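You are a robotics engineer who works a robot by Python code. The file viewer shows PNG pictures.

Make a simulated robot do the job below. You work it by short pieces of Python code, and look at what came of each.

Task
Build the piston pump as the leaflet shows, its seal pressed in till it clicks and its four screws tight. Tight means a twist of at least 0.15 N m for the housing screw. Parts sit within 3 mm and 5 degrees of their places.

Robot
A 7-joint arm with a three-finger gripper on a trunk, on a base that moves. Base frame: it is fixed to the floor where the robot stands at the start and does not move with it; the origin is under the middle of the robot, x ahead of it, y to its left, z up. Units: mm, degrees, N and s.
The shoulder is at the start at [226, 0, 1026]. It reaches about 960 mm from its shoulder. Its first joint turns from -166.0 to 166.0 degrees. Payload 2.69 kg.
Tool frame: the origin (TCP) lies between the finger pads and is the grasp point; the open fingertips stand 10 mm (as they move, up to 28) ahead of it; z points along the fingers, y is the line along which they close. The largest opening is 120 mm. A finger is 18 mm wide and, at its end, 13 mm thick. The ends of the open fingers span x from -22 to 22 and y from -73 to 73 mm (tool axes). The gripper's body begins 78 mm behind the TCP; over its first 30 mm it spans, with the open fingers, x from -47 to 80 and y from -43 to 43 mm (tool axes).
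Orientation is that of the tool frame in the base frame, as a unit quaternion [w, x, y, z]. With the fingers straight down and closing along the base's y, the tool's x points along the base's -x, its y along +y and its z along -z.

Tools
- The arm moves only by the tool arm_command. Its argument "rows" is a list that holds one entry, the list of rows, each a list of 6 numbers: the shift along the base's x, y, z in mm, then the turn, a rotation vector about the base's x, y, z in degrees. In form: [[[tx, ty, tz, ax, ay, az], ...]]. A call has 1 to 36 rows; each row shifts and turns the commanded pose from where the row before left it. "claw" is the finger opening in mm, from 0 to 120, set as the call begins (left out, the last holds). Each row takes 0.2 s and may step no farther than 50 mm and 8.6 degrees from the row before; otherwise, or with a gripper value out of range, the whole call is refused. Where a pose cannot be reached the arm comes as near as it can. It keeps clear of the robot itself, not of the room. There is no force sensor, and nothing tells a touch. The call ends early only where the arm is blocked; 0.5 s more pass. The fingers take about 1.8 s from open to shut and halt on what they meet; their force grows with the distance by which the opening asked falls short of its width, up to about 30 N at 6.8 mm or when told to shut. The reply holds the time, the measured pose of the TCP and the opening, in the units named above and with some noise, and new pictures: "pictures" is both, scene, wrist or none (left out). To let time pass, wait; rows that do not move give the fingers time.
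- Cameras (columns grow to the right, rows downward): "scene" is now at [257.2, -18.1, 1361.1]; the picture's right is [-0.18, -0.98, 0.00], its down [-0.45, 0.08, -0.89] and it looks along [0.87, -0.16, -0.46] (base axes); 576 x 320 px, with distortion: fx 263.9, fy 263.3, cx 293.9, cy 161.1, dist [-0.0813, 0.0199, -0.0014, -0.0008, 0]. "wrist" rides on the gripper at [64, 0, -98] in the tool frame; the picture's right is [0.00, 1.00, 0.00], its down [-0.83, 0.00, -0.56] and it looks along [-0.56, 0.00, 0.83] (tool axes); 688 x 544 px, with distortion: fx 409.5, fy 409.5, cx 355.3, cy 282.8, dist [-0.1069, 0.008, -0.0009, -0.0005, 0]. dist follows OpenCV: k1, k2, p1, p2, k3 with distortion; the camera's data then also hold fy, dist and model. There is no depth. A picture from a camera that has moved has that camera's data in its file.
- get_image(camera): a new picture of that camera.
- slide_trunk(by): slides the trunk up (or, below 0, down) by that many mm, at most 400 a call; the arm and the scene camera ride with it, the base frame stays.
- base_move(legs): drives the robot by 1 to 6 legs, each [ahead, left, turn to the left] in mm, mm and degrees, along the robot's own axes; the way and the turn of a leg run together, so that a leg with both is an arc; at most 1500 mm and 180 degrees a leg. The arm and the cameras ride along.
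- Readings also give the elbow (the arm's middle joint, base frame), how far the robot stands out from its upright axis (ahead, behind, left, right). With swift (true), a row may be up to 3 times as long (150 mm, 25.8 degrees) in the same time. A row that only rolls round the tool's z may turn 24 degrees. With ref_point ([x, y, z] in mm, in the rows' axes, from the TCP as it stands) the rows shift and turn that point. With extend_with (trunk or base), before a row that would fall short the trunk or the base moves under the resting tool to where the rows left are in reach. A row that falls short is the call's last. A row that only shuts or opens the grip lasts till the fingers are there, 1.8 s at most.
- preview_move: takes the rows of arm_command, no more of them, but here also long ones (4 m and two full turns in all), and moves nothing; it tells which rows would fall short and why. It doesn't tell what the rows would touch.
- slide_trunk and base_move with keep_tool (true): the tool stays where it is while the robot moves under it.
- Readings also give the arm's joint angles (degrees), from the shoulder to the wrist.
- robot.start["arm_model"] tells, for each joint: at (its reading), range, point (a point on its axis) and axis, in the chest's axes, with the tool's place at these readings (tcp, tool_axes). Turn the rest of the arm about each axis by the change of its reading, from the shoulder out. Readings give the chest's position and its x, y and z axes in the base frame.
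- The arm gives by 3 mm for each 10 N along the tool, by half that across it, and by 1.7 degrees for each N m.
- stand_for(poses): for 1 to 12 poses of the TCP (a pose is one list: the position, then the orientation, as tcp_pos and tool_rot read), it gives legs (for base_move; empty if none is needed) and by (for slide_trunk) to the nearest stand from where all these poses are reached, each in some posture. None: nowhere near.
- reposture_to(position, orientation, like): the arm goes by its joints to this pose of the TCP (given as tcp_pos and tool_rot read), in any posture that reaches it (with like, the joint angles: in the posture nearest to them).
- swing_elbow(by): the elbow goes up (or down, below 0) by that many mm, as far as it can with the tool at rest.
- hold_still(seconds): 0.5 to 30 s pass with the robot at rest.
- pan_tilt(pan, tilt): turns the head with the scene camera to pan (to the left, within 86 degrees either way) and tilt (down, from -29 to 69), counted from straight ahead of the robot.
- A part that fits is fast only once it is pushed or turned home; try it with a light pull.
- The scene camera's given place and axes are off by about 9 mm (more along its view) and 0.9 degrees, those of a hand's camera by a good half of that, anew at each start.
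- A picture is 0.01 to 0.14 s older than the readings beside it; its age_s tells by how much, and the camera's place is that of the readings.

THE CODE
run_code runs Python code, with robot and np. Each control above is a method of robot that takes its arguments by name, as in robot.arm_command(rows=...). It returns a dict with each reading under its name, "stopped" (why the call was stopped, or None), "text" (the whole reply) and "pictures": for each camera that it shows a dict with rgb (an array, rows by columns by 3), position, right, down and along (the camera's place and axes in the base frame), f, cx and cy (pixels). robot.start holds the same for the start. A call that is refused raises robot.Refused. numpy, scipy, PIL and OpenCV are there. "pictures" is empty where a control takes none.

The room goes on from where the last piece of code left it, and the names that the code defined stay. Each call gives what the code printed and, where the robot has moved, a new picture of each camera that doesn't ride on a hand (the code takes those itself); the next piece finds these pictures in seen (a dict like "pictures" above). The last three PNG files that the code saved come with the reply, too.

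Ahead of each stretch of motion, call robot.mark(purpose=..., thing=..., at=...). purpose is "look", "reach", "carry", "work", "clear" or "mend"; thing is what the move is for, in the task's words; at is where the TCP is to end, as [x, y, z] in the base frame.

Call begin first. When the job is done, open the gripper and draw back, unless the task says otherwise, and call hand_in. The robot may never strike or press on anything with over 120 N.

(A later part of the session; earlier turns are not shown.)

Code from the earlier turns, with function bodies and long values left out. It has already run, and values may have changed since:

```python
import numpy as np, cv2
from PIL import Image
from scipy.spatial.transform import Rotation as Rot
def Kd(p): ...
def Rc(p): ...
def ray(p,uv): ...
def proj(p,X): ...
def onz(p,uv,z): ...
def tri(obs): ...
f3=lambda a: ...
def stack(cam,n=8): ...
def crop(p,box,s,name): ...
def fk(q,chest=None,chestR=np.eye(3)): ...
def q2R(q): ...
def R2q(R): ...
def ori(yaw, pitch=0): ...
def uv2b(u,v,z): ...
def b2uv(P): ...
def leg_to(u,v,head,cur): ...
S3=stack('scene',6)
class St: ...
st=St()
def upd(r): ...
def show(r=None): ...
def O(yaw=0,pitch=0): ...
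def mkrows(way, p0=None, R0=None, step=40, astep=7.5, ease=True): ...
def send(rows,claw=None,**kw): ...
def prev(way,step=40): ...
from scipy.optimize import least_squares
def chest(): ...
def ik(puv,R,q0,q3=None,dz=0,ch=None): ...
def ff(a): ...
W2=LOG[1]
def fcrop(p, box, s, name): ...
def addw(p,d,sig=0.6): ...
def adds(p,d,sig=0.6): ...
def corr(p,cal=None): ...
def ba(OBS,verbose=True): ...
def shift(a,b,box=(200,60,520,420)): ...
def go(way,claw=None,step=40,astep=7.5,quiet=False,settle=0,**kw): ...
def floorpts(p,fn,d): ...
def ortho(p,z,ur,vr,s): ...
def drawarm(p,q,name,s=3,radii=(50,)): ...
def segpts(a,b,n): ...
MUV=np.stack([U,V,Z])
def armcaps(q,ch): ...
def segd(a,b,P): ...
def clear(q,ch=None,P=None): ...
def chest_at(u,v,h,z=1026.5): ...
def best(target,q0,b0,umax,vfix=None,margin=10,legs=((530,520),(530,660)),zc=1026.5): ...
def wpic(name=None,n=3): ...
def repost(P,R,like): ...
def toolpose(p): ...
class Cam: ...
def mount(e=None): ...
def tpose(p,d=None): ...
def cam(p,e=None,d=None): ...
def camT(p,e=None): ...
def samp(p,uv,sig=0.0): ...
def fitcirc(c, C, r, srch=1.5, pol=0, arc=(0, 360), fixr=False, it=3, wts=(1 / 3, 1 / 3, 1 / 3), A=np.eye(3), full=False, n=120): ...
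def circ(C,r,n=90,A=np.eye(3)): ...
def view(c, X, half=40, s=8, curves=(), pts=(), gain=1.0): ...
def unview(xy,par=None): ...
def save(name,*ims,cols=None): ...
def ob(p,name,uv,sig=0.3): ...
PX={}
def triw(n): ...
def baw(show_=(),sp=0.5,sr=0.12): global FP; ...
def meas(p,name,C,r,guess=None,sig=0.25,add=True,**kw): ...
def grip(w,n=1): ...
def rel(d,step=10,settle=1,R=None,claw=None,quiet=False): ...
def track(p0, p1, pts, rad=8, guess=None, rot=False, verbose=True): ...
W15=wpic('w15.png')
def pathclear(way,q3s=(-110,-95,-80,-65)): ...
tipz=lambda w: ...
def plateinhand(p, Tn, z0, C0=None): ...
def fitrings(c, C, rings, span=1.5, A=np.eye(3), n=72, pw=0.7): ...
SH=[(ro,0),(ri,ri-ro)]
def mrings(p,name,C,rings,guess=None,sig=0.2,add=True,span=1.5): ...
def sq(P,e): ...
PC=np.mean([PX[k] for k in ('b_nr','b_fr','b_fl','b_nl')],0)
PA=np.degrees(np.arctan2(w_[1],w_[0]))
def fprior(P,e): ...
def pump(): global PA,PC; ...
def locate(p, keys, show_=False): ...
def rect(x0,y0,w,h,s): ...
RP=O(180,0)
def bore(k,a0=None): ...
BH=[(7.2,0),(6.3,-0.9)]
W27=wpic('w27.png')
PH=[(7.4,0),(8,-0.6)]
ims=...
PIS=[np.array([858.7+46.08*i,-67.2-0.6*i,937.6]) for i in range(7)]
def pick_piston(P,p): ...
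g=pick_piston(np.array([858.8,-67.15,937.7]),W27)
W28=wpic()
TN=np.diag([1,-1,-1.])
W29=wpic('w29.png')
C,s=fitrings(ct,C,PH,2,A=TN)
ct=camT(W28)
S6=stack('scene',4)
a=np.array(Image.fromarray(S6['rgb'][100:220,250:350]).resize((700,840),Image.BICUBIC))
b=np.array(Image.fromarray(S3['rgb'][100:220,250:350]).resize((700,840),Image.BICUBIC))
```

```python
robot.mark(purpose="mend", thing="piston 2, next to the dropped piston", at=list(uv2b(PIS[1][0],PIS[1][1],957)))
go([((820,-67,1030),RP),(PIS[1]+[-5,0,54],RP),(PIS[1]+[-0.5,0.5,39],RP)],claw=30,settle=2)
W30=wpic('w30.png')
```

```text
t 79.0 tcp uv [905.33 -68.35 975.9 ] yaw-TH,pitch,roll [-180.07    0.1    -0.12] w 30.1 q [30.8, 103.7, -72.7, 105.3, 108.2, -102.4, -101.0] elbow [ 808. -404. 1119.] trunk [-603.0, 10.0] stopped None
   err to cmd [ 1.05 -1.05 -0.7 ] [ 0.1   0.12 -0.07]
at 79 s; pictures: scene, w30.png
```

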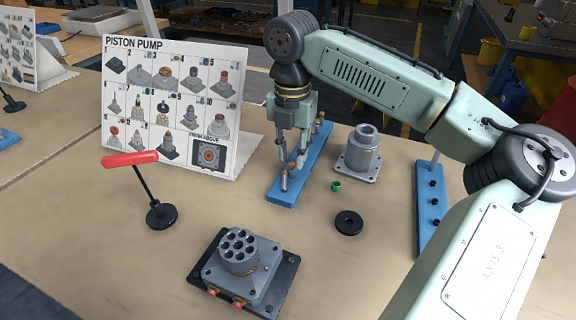

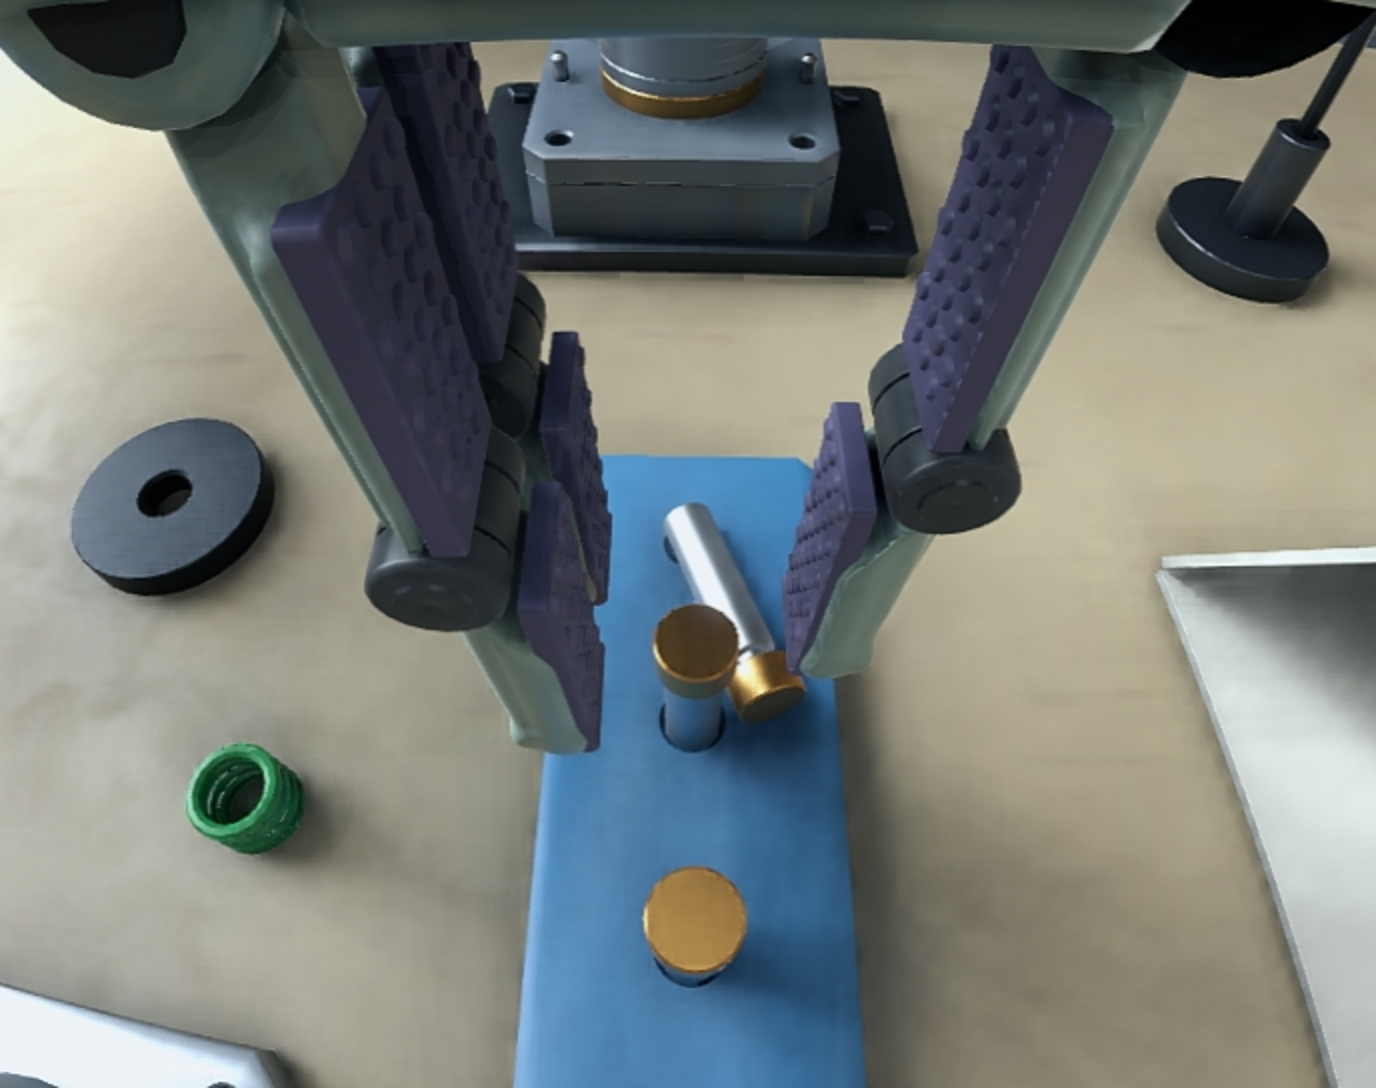

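```python
c=cam(W30); C,s=fitrings(c,PIS[1],PH,2.5); print(C,s,tpose(W30)[0])
off=tpose(W30)[0]-b2uv(st.cp); g=C+[0,0.6,-13+27.4]-off
go([(g+[0,0,14],RP),(g,RP)],step=12,settle=0,quiet=True)
grip(4)
def inhand(p,z=14.4):
    ct=camT(p); return fitrings(ct,[0,0.6,z],PH,2.5,A=TN)
a=wpic(); print(inhand(a))
rel((0,0,10),step=5,settle=1,quiet=True)
b=wpic(); print(inhand(b),st.w)
track(a,b,[(921.6,-169.7,895.7),(835.8,-219,888.5)],rad=12)
save('a.png',*[view(camT(p),(0,0,35),(50,80),6,[circ([0,0.6,14.4],7.4,40),circ([0,0.6,22.4],8,40)]) for p in (a,b)])
```

```text
[904.18 -67.59 937.6 ] 12.803092956542969 [905.18 -68.02 975.83]
grip 13.8 t 81.0 err [ 1.22  0.6  -1.87]
(array([ 0.57,  0.84, 14.4 ]), np.float64(10.298420906066895))
(array([ 0.53,  0.41, 14.4 ]), np.float64(9.769641876220703)) 13.8
cmd shift [-0. -0. 10.] true minus cmd [0.22 0.18 0.56] rms 0.11
at 82 s; pictures: scene, a.png
```

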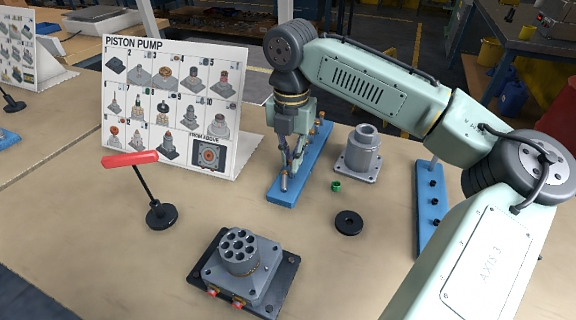

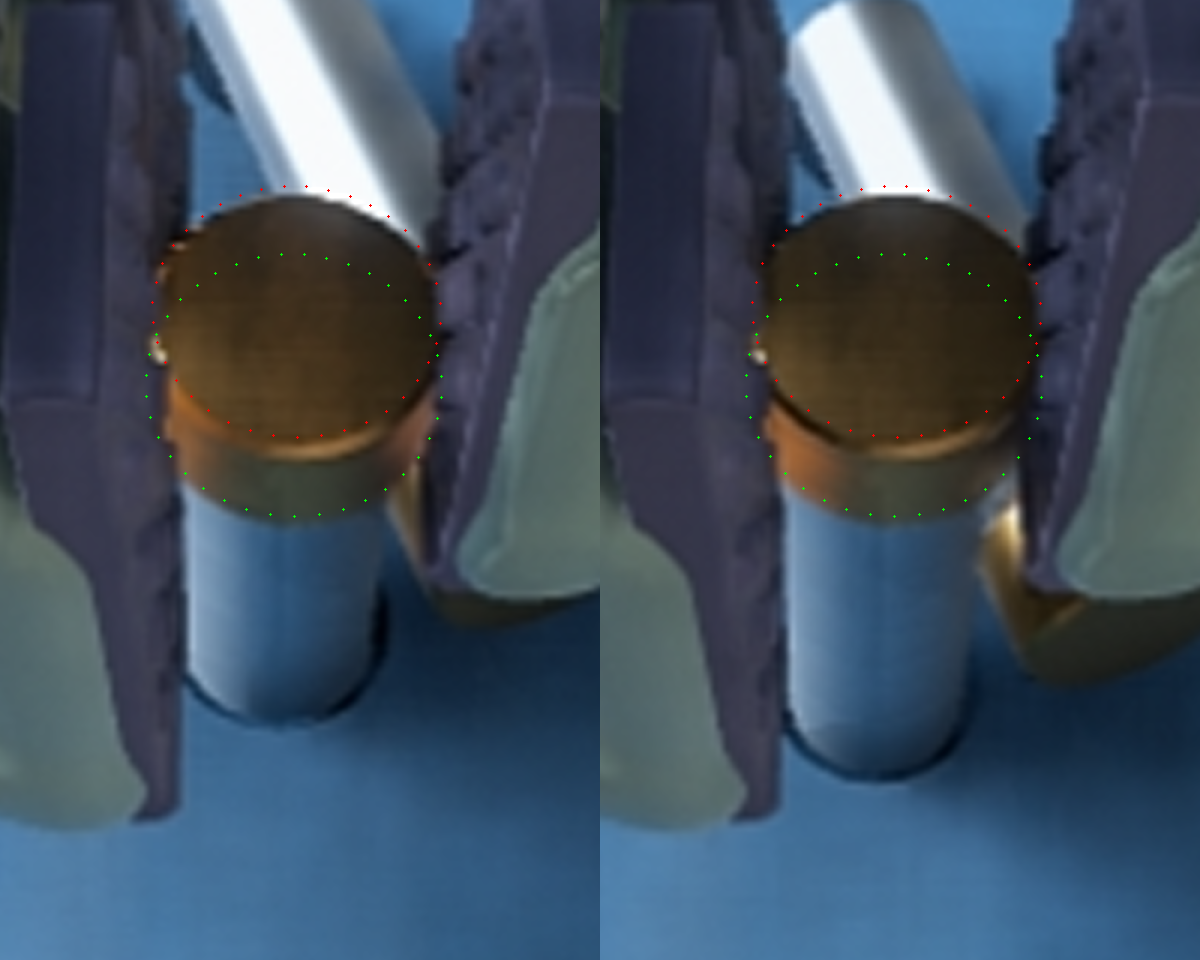

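```python
rel((0,0,16),step=5,settle=2,quiet=True,claw=11.3)
b=wpic(); print(inhand(b),st.w)
ct=camT(b)
save('a.png',view(ct,(0,0,40),(50,75),8,[circ([0.3,0.6,14.4],7.4,40),circ([0.3,0.6,22.4],8,40),circ([0.3,0.6,14.4+54],6,40),circ([0.3,0.6,14.4+58],6,40)]))
```

```text
(array([ 0.49,  0.39, 14.4 ]), np.float64(10.303112030029297)) 13.8
at 84 s; pictures: scene, a.png
```

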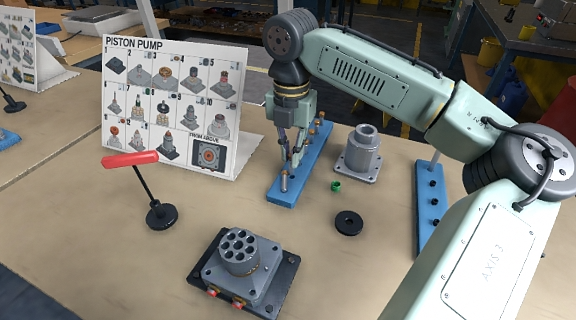

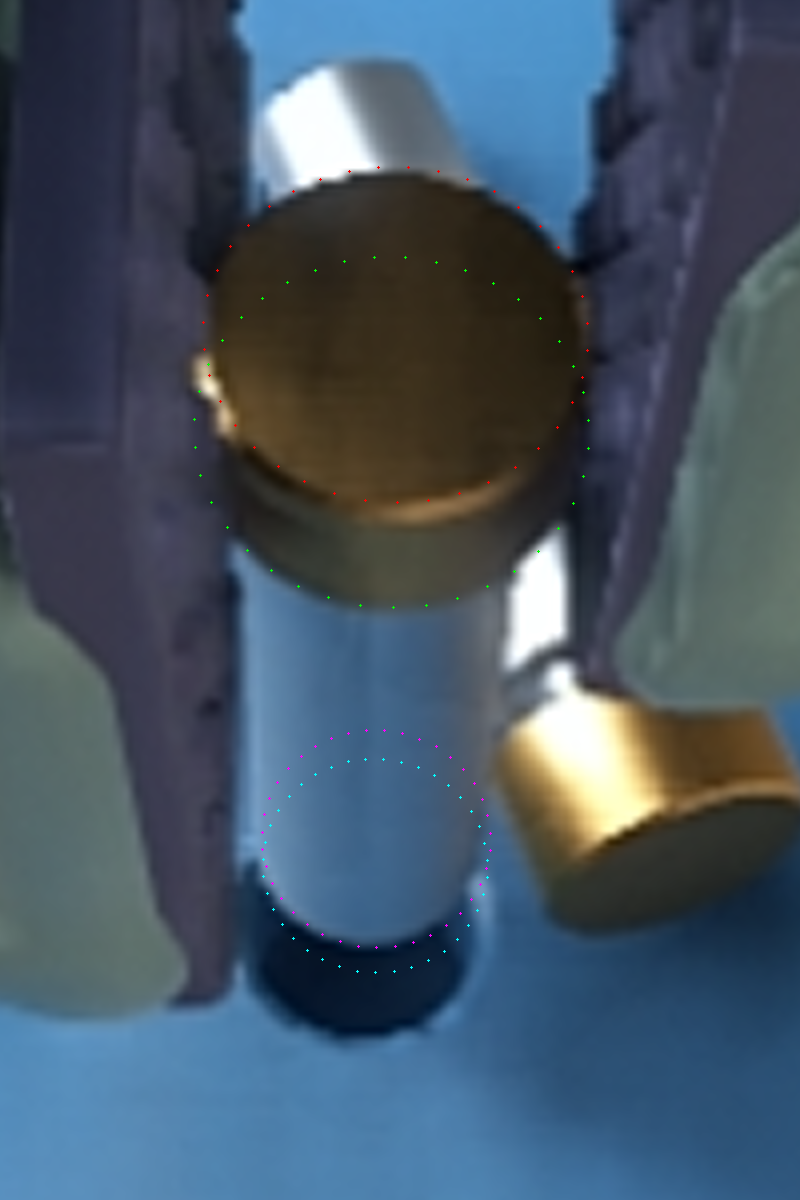

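```python
PBq=b
robot.mark(purpose="carry", thing="piston 2", at=list(uv2b(*(bore(5)+[0,0,48]))))
p0=b2uv(st.cp)
go([(p0+[0,0,25],RP),((850,-66,1046),RP),(bore(5)+[25,0,82],RP),(bore(5)+[-1.5,0.8,14.4+54+6],RP)],step=30,settle=2)
W31=wpic('w31.png'); print(inhand(W31),st.w)
c=cam(W30)
a_=c.on(ff((683,512)),903.3); b_=c.on(ff((772,704)),905.3); print(a_,b_,np.linalg.norm(a_-b_))
def pistonwire(B,Tp):
    ax=(Tp-B); L=np.linalg.norm(ax); ax/=L; e1=np.cross(ax,[0,0,1]) if abs(ax[2])<.9 else np.cross(ax,[0,1,0]); e1/=np.linalg.norm(e1); A=np.c_[e1,np.cross(ax,e1),ax]
    return [circ(B,5.4,30,A),circ(Tp,7.4,30,A),circ(Tp-8*ax,8,30,A),circ(B+0.8*ax,6,30,A)]
save('a.png',view(c,(a_+b_)/2,(50,65),8,pistonwire(a_,b_)))
```

```text
t 86.5 tcp uv [ 651.02  -62.45 1043.5 ] yaw-TH,pitch,roll [-180.19    0.11   -0.01] w 13.8 q [29.8, 113.8, -49.5, 132.0, 135.1, -99.8, -64.3] elbow [ 782. -391. 1193.] trunk [-603.0, 10.0] stopped None
   err to cmd [ 0.43  0.51 -0.65] [-0.01  0.11 -0.19]
(array([ 0.57,  0.77, 14.4 ]), np.float64(10.960041046142578)) 13.8
[852.8 -69.5 903.3] [903.69 -50.72 905.3 ] 54.28436132303536
at 86 s; pictures: scene, w31.png, a.png
```

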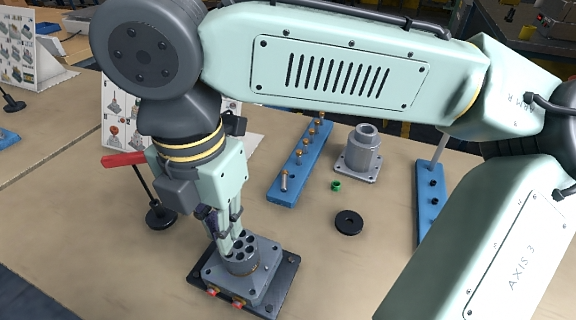

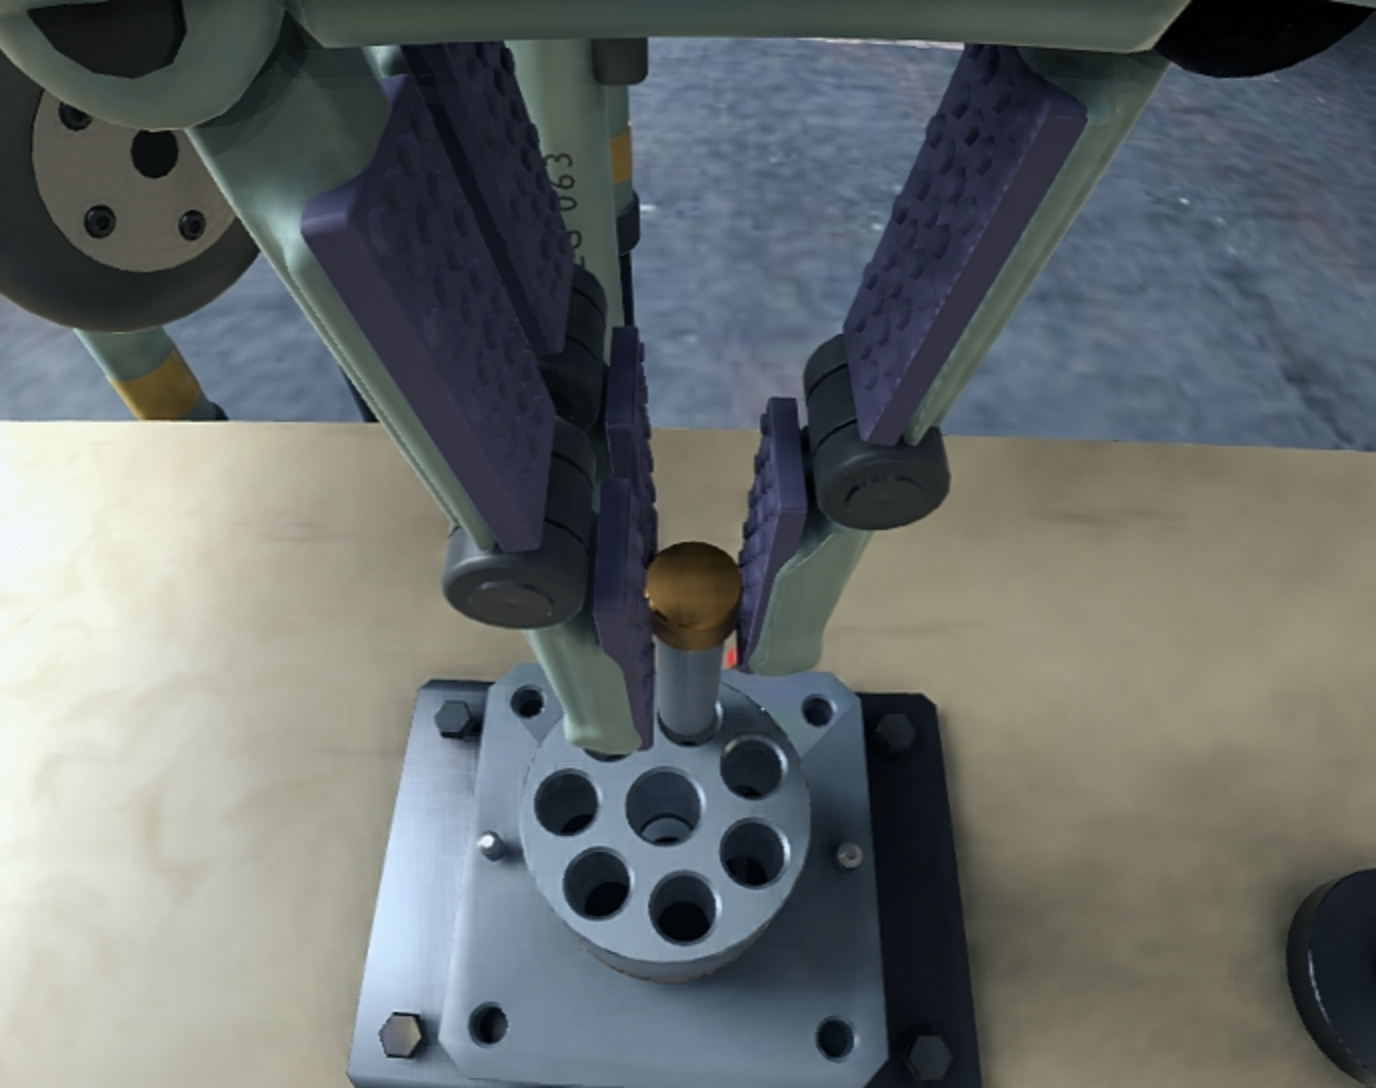

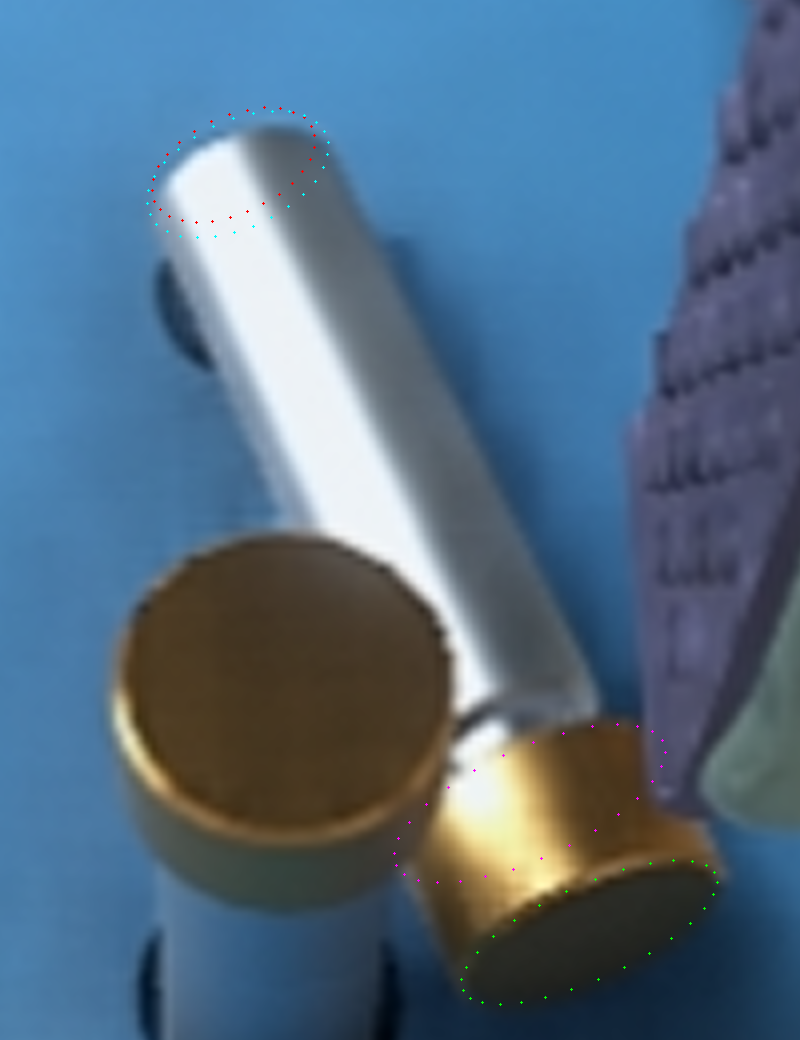

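```python
LPI=53.3
def foot(p,H):
    ct=camT(p)
    # sides of the body give y, the near lower edge gives x
    ys=[]
    for dz in (30,35,40):
        yy=np.linspace(-9.5,9.5,191); X=np.c_[np.full_like(yy,H[0]),H[1]+yy,np.full_like(yy,H[2]+dz)]
        I=np.mean([samp(p,ct.proj(X+[0,0,k]),0.4) for k in (-2,-1,0,1,2)],0); g=np.linalg.norm(np.gradient(I,axis=0),axis=1)
        m=(yy<-4.5)&(yy>-8); ys.append(yy[m][g[m].argmax()]+6.0)
    F,s=fitrings(ct,H+[0,0.3,LPI-0.6],[(6,0,[(-80,80)])],2.0,A=TN)
    return F+[0,0,0.6],s,np.array(ys)+H[1]
H=np.array([0.55,0.6,14.4])
for p in (PBq,W31): print(foot(p,H))
locate(W31,('b_fr','b_fl'))
c=cam(W31); Hs=np.array([fitrings(c,bore(k),BH,1.0)[0]-bore(k) for k in (0,1,2,3,4)]); print(Hs)
t,R=tpose(W31); F=foot(PBq,H)[0]; print('foot - bore',t+R@F-bore(5),'head - bore',t+R@H-bore(5))
save('a.png',view(c,t+R@F,(35,40),12,[circ(bore(5),7.2,40),circ(bore(5)-[0,0,.9],6.3,40),circ(t+R@F+[0,0,.6],6,40)]))
```

```text
(array([ 0.67,  1.06, 67.7 ]), np.float64(16.901201248168945), array([ 0.9, -1. , -0.4]))
(array([ 3.1 ,  0.89, 67.7 ]), np.float64(15.536310195922852), array([0.8, 0.9, 0.9]))
locate [ 0.64 -0.21 -0.39 -0.   -0.01 -0.07] res px 0.02255010457173512 tool-cmd [ 1.34 -0.55 -0.67]
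[[-0.14 -0.2   0.  ]
 [-0.26 -0.32  0.  ]
 [-0.36 -0.31  0.  ]
 [-0.2  -0.3   0.  ]
 [-0.21 -0.2   0.  ]]
foot - bore [ 0.43 -0.77  6.03] head - bore [ 0.37 -0.34 59.33]
at 86 s; pictures: a.png
```

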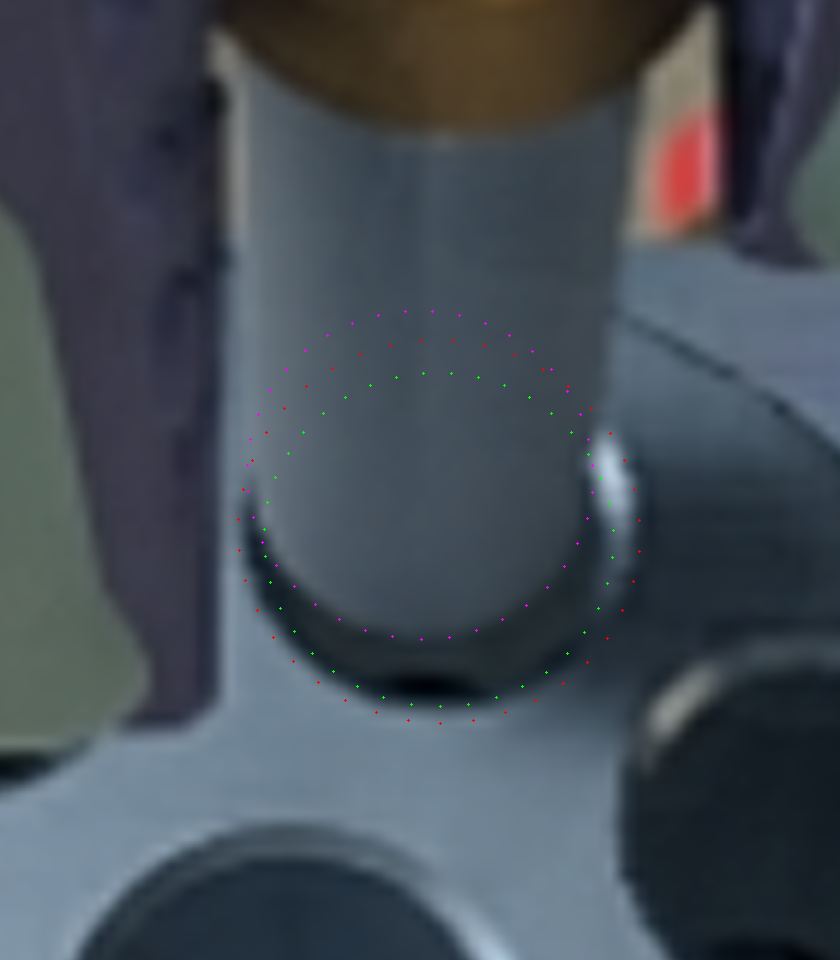

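```python
BO=np.array([-0.23,-0.26,0])
p0=b2uv(st.cp); d=np.array([-0.66,0.45,0])
go([(p0+d+[0,0,-3],RP),(p0+d+[0,0,-11],RP)],step=5,settle=0,quiet=True)
a=wpic(n=1); locate(a,('b_fr','b_fl')); print(inhand(a))
t,R=tpose(a); print('head - bore',t+R@H-bore(5))
if (t+R@H-bore(5))[2]<50.5:
    rel((0,0,-24),step=10,settle=1)
    W32=wpic('w32.png'); locate(W32,('b_fr','b_fl')); print(inhand(W32)); t,R=tpose(W32); print('head - bore',t+R@H-bore(5))
```

```text
locate [-0.29 -0.19  0.05 -0.    0.   -0.09] res px 0.025398122873411925 tool-cmd [ 0.83 -0.45 -0.57]
(array([ 0.56,  0.75, 14.4 ]), np.float64(10.881671905517578))
head - bore [-0.79  0.22 48.43]
t 88.7 tcp uv [ 651.04  -61.23 1008.4 ] yaw-TH,pitch,roll [-180.3   -0.     0. ] w 13.8 q [29.4, 111.6, -53.3, 136.2, 131.3, -96.7, -62.9] elbow [ 787. -389. 1178.] trunk [-603.0, 10.0] stopped None
   err to cmd [ 1.11  1.27 -0.75] [-0.  -0.  -0.3]
locate [-0.14 -0.32 -0.4  -0.    0.   -0.03] res px 0.009651408924355566 tool-cmd [ 0.9  -0.03 -0.6 ]
(array([ 0.58,  0.76, 14.4 ]), np.float64(11.22203254699707))
head - bore [-0.71  0.61 24.4 ]
at 89 s; pictures: scene, w32.png
```

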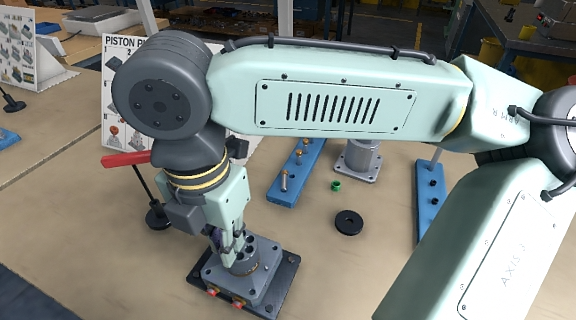

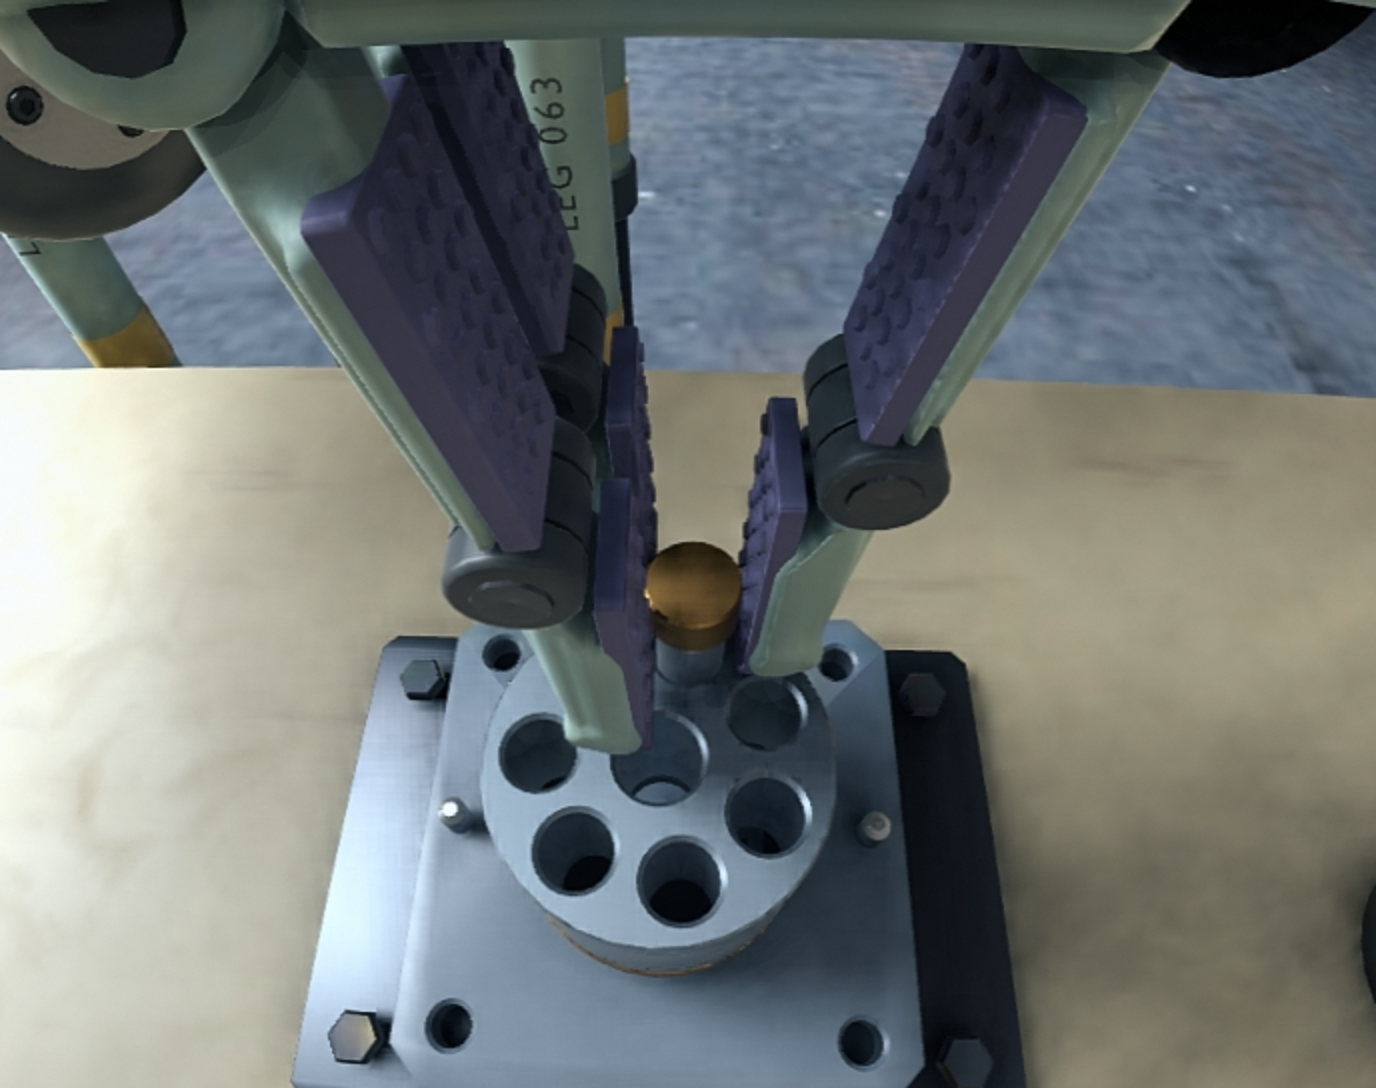

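```python
rel((0.2,-0.4,-6),step=3,settle=1,quiet=True)
a=wpic(n=1); locate(a,('b_fr','b_fl')); print(inhand(a)); t,R=tpose(a); print('head - bore',t+R@H-bore(5))
robot.mark(purpose="clear", thing="piston 2", at=list(uv2b(*(bore(5)+[0,0,70]))))
grip(26)
b=wpic('w33.png'); locate(b,('b_fr','b_fl')); c=cam(b)
def seatz(c,k,zs=np.arange(12,40,1.0)):
    out=[]
    for z in zs:
        C,s=fitrings(c,bore(k)+BO+[0,0,z],PH,0.5); out.append((round(s,1),float(z),(C-bore(k)-BO)[:2].round(1).tolist()))
    return sorted(out,reverse=True)[:3]
print(seatz(c,5))
def barrel_check(c,ks):
    Hs=np.array([fitrings(c,bore(k),BH,1.5)[0] for k in ks]); N=np.array([bore(k) for k in ks])
    s=least_squares(lambda x:((N-PC)[:,:2]@Rot.from_euler('z',x[2],degrees=True).as_matrix()[:2,:2].T+x[:2]-(Hs-PC)[:,:2]).ravel(),[0,0,0]); print('barrel shift, turn',s.x,'res',np.abs(s.fun).max().round(2)); return s.x
barrel_check(c,(1,2,3))
```

```text
locate [-0.41 -0.04  0.39 -0.    0.   -0.08] res px 0.02269514209217505 tool-cmd [ 0.76  0.15 -0.4 ]
(array([ 0.58,  0.77, 14.4 ]), np.float64(11.358965873718262))
head - bore [-0.66  0.42 18.59]
grip 26.4 t 90.6 err [ 2.15  0.12 -1.25]
locate [-0.4   0.01  0.34 -0.    0.   -0.09] res px 0.02342302749116243 tool-cmd [ 0.76  0.17 -0.45]
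[(np.float64(13.6), 16.0, [-1.1, 0.3]), (np.float64(13.6), 15.0, [-1.6, 0.3]), (np.float64(13.3), 17.0, [-0.5, 0.4])]
barrel shift, turn [-0.55 -0.07 -0.34] res 0.03
at 91 s; pictures: scene, w33.png
```

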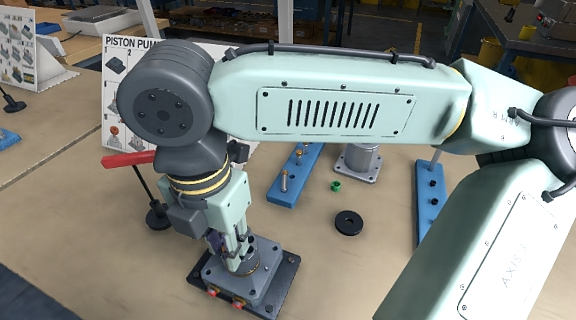

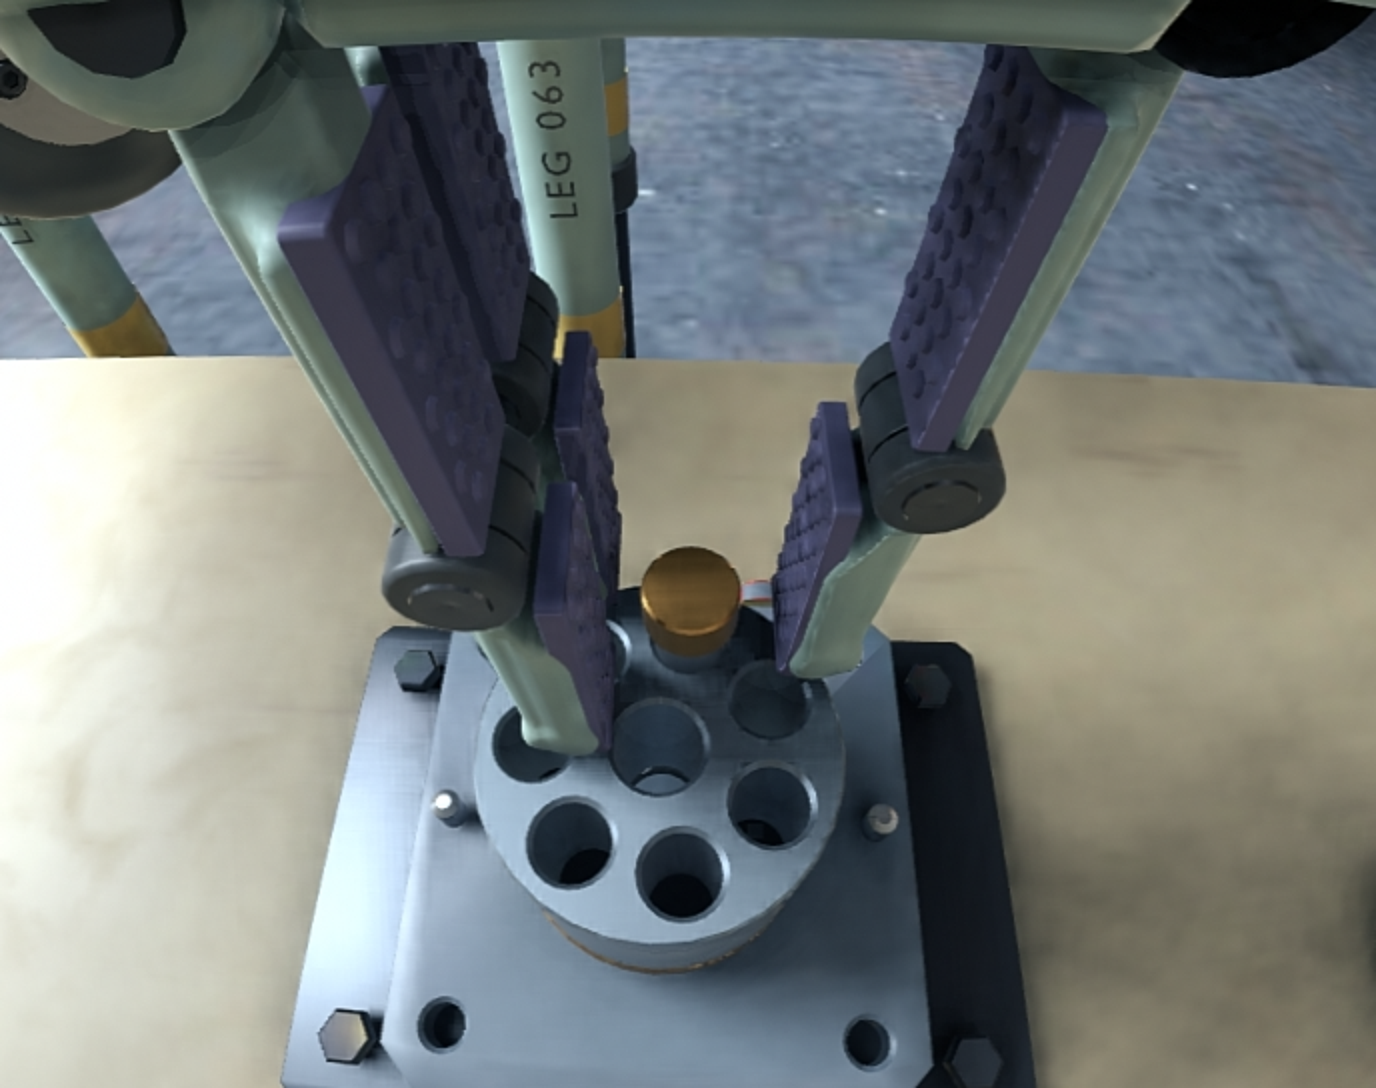

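```python
for pit in (90,83,75):
  for hd in (120,140,160,180):
    R=O(hd,pit); T=MUV@R.as_matrix(); P=bore(1)+[0,0,26]-T@[0,0,21]
    for q0 in ([50,95,-85,120,160,-80,0],[50,95,-85,120,0,80,0]):
        out=[]
        for q3 in (-95,-80,-70):
            q,e,el=ik(P,R,q0,q3)
            if e<1: out.append((q.round().astype(int).tolist(),int(el[2])))
        print(pit,hd,out)
```

```text
90 120 [([76, 52, -80, 137, 146, -72, -55], 812), ([70, 38, -70, 137, 137, -81, -43], 749)]
90 120 [([77, 88, -95, 137, -4, 60, 88], 1009), ([76, 52, -80, 137, -34, 72, 125], 812), ([70, 38, -70, 137, -43, 81, 137], 750)]
90 140 [([60, 62, -80, 125, 158, -82, -66], 863), ([56, 48, -70, 125, 149, -88, -54], 796)]
90 140 [([61, 90, -95, 125, -2, 76, 86], 1021), ([60, 62, -80, 125, -22, 82, 114], 864), ([56, 48, -70, 125, -31, 88, 126], 797)]
90 160 [([45, 67, -79, 115, 164, -95, -71], 891), ([42, 55, -70, 115, 158, -99, -60], 832)]
90 160 [([46, 90, -95, 115, -2, 91, 85], 1025), ([45, 68, -80, 115, -16, 95, 108], 895), ([42, 55, -70, 115, -22, 99, 120], 832)]
90 180 [([28, 60, -70, 107, 164, -111, -63], 856)]
90 180 [([32, 90, -95, 107, -2, 105, 85], 1027), ([32, 71, -80, 107, -11, 108, 105], 914), ([28, 60, -70, 107, -16, 111, 117], 856)]
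83 120 [([75, 66, -80, 137, 151, -68, -60], 885), ([69, 49, -70, 137, 139, -78, -45], 798)]
83 120 [([76, 102, -95, 137, 4, 59, 80], 1101), ([75, 66, -80, 137, -29, 68, 120], 885), ([69, 49, -70, 137, -41, 78, 135], 798)]
83 140 [([60, 71, -80, 126, 159, -80, -70], 917), ([55, 56, -70, 126, 149, -87, -56], 837)]
83 140 [([61, 99, -95, 126, 0, 75, 82], 1083), ([60, 71, -80, 126, -21, 80, 110], 917), ([55, 56, -70, 126, -31, 87, 124], 837)]
83 160 [([45, 75, -80, 115, 164, -94, -75], 937), ([41, 62, -70, 115, 157, -99, -62], 866)]
83 160 [([46, 98, -95, 115, -2, 90, 82], 1072), ([45, 75, -80, 115, -16, 94, 105], 937), ([41, 62, -70, 115, -23, 99, 118], 866)]
83 180 [([28, 65, -70, 107, 162, -111, -66], 886)]
83 180 [([32, 97, -95, 107, -4, 104, 81], 1065), ([32, 77, -80, 107, -13, 108, 102], 950), ([28, 65, -70, 107, -18, 111, 114], 886)]
75 120 [([75, 81, -80, 138, 157, -63, -67], 979), ([69, 61, -70, 138, 142, -74, -47], 864)]
75 120 [([77, 119, -95, 138, 14, 60, 70], 1201), ([75, 81, -80, 138, -23, 63, 113], 979), ([69, 61, -70, 138, -38, 74, 133], 864)]
75 140 [([60, 82, -80, 126, 161, -78, -73], 982), ([55, 65, -70, 126, 150, -86, -58], 888)]
75 140 [([61, 111, -95, 126, 3, 74, 77], 1153), ([60, 82, -80, 126, -19, 78, 107], 982), ([55, 65, -70, 126, -30, 86, 122], 888)]
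75 160 [([45, 83, -80, 116, 163, -93, -78], 987), ([42, 69, -70, 116, 155, -98, -65], 908)]
75 160 [([46, 106, -95, 116, -2, 89, 78], 1126), ([45, 83, -80, 116, -17, 93, 102], 987), ([42, 69, -70, 116, -25, 98, 115], 908)]
75 180 [([32, 83, -79, 108, 164, -107, -81], 987), ([29, 71, -70, 108, 159, -111, -69], 922)]
75 180 [([33, 104, -95, 108, -6, 103, 77], 1110), ([32, 83, -80, 108, -16, 107, 98], 992), ([29, 71, -70, 108, -21, 111, 111], 922)]
at 91 s; pictures: none, as the robot has not moved
```

```python
LB=np.array([853.9,-69.1,903.3]); LT=np.array([903.7,-50.7,905.4]); ax=(LT-LB)/np.linalg.norm(LT-LB)
yawL=np.degrees(np.arctan2(ax[1],ax[0]))+180+3; RL=O(yawL,0); print(yawL)
gl=LT-ax*18.5; robot.mark(purpose="mend", thing="dropped piston", at=list(uv2b(gl[0],gl[1],925)))
go([(b2uv(st.cp)+[0,0,25],RP),((780,-62,1015),O(192,0)),((gl[0]-8,gl[1],975),RL),((gl[0],gl[1],955),RL)],claw=32,settle=2)
W34=wpic('w34.png')
```

```text
203.2781578153415
t 92.9 tcp uv [887.75 -56.69 955.6 ] yaw-TH,pitch,roll [-156.94    0.08   -0.14] w 32.3 q [30.2, 102.6, -74.0, 109.1, 107.5, -100.5, -120.3] elbow [ 807. -403. 1113.] trunk [-603.0, 10.0] stopped None
   err to cmd [1.39 0.42 0.6 ] [ 0.08  0.14 -0.21]
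at 93 s; pictures: scene, w34.png
```

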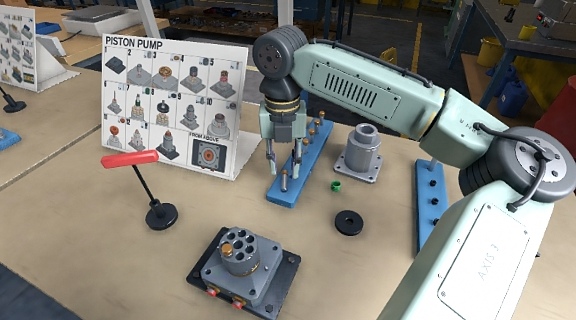

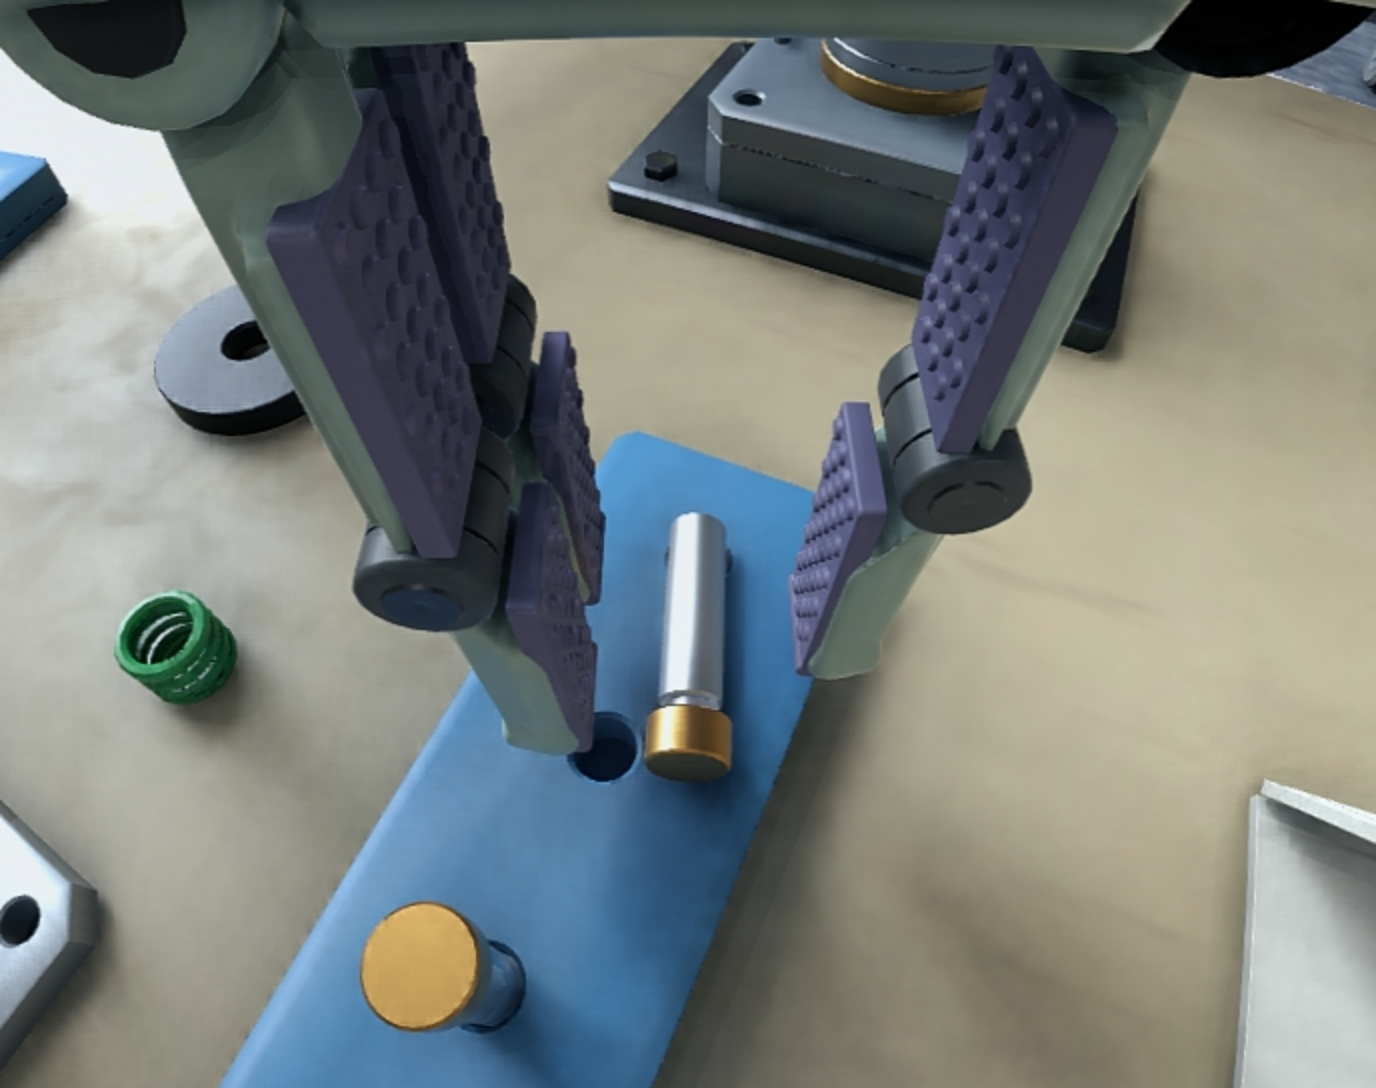

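```python
def cylpts(c,B,ax,segs,caps):
    # silhouette samples (points, outward normals) of a turned part with foot B and axis ax
    P=[];N=[]
    for s0,s1,r in segs:
        for s in np.arange(s0,s1,1.0):
            X=B+s*ax; v=X-c.t; v-=ax*(v@ax); d=np.linalg.norm(v); v/=d; n=np.cross(ax,v)
            for sg in (1,-1):
                nn=sg*n*np.sqrt(1-(r/d)**2)-v*r/d; P.append(X+r*nn);N.append(nn)
    for s,r,side in caps:   # side: +1 arc facing the camera, -1 away, 0 both
        X=B+s*ax; v=c.t-X; v-=ax*(v@ax); v/=np.linalg.norm(v); n=np.cross(ax,v)
        for a in np.radians(np.arange(-70,71,8)):
            for sg in ((1,-1) if side==0 else (side,)):
                rad=sg*v*np.cos(a)+n*np.sin(a); tan=np.cross(ax,rad); Q=X+r*rad; nn=np.cross(tan,Q-c.t); P.append(Q);N.append(nn/np.linalg.norm(nn))
    return np.array(P),np.array(N)
def edgefit(c,model,x0,sd,srch=(2.0,1.0,0.6),prior=None):
    x=np.array(x0,float); sd=np.array(sd,float)
    for s in srch:
        P,N=model(x); o=np.linspace(-s,s,25); I=samp(c.p,c.proj(P[:,None]+o[None,:,None]*N[:,None]),0.5); g=np.linalg.norm(np.gradient(np.sqrt(np.maximum(I,0)+4),axis=1),axis=2)*np.exp(-0.25*(o/s)**2)
        j=np.clip(g.argmax(1),1,23); i=np.arange(len(P)); a,b,cc=g[i,j-1],g[i,j],g[i,j+1]; ok=(b>=a)&(b>=cc); off=o[j]+np.where(ok,0.5*(a-cc)/np.minimum(a-2*b+cc,-1e-9),0)*(o[1]-o[0])
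        w=np.where(ok,np.clip(b/np.percentile(b,60),0,1),0); E=c.proj(P+off[:,None]*N); n2=c.proj(P+0.1*N)-c.proj(P); n2/=np.linalg.norm(n2,axis=1)[:,None]
        sol=least_squares(lambda x:np.r_[w*((c.proj(model(x)[0])-E)*n2).sum(1)/0.5,(x-x0)/sd],x,loss='cauchy'); x=sol.x
    return x,np.median(np.abs(sol.fun[:len(P)][w>0.3]))*0.5
c=cam(W34)
hole2,s=fitrings(c,c.on(ff((604,747)),897.3),[(7.2,0)],1.5); p3,_=fitrings(c,c.on(ff((421,966)),937.6),PH,1.5); print(hole2,p3)
def mdl(x):
    B=np.array([x[0],x[1],x[4]]);T=np.array([x[2],x[3],x[4]+2.2]);L=np.linalg.norm(T-B);a=(T-B)/L
    return cylpts(c,B,a,[(3,40,6)],[(0.7,6,1),(L,7.4,0),(L-8,8,1)]) if False else cylpts(c,B,a,[(3,40,6),(0,0,0)],[(0.7,6,1),(L,7.4,0),(L-7.7,8,1)])
B0=c.on(ff((698,527)),903.3);T0=c.on(ff((688,764)),905.5)
x,q=edgefit(c,mdl,[B0[0],B0[1],T0[0],T0[1],903.3],[5,5,5,5,0.3]); LB=np.array([x[0],x[1],x[4]]);LT=np.array([x[2],x[3],x[4]+2.2]); print(LB,LT,np.linalg.norm(LT-LB),q)
t,R=tpose(W34); print('tool frame',R.T@(LB-t),R.T@(LT-t),t-b2uv(st.cp))
save('a.png',view(c,(LB+LT)/2,(60,80),7,[mdl(x)[0],circ(hole2,7.2,40)]))
```

```text
[905.05 -68.59 897.3 ] [951.17 -68.48 937.6 ]
[855.48 -68.83 904.05] [904.96 -50.95 906.25] 52.658938272315375 0.18425813417519013
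tool frame [-33.81  -1.49  51.09] [18.72  1.47 48.85] [0.86 0.11 0.11]
at 93 s; pictures: a.png
```

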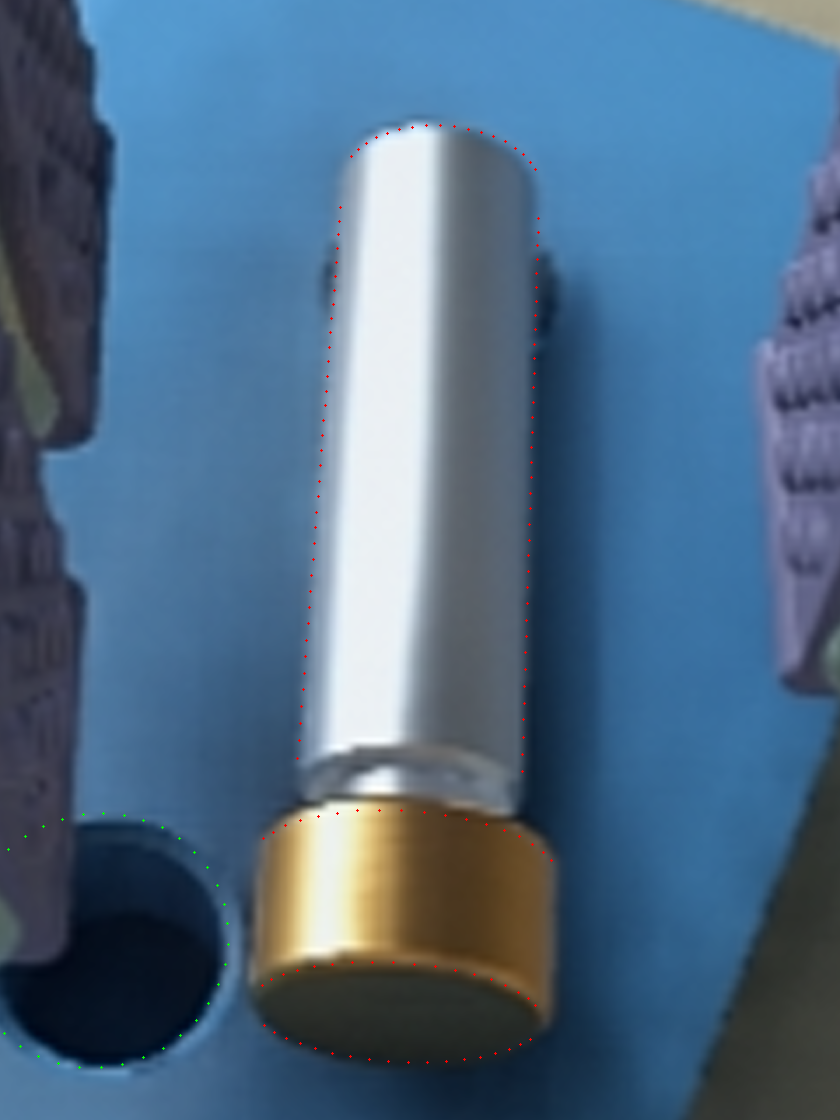

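```python
off=t-b2uv(st.cp); ax=(LT-LB)/np.linalg.norm(LT-LB); yawL=np.degrees(np.arctan2(ax[1],ax[0]))+180-3.5; RL=O(yawL,0); TL_=MUV@RL.as_matrix()
g=LT-TL_@[19,-1.2,0]; g[2]=926.6; g-=off; print(yawL,g)
go([(g+[0,0,12],RL),(g,RL)],step=12,settle=0,claw=28,quiet=True)
grip(6)
a=wpic()
rel((0,0,20),step=8,settle=1,quiet=True)
W35=wpic('w35.png'); print(st.w)
def lyingfit(p,x0):
    ct=camT(p)
    def mdl(x):
        B=x[:3];a=np.array([1,x[3],x[4]]);a/=np.linalg.norm(a);L=52.9
        return cylpts(ct,B,a,[(2,30,6)],[(0.7,6,1),(L,7.4,0),(L-8.3,8,1),(L-12.3,5.8,1)])
    x,q=edgefit(ct,mdl,x0,[3,3,1,.1,.05]); return x,q,view(ct,x[:3]+[26,0,0],(50,90),6,[mdl(x)[0]])
x0=[-33.8,2,22.5,-0.06,-0.04]
r1=lyingfit(a,x0);r2=lyingfit(W35,x0); print(r1[:2],r2[:2]); save('a.png',r1[2],r2[2])
```

```text
196.36485693070665 [886.21 -57.57 926.49]
grip 13.3 t 95.3 err [-0.69  0.37  0.81]
13.3
(array([-33.6 ,   1.01,  23.61,  -0.04,  -0.05]), np.float64(0.13027682906651894)) (array([-34.  ,   1.11,  24.2 ,  -0.04,  -0.04]), np.float64(0.18532906764374257))
at 96 s; pictures: scene, w35.png, a.png
```

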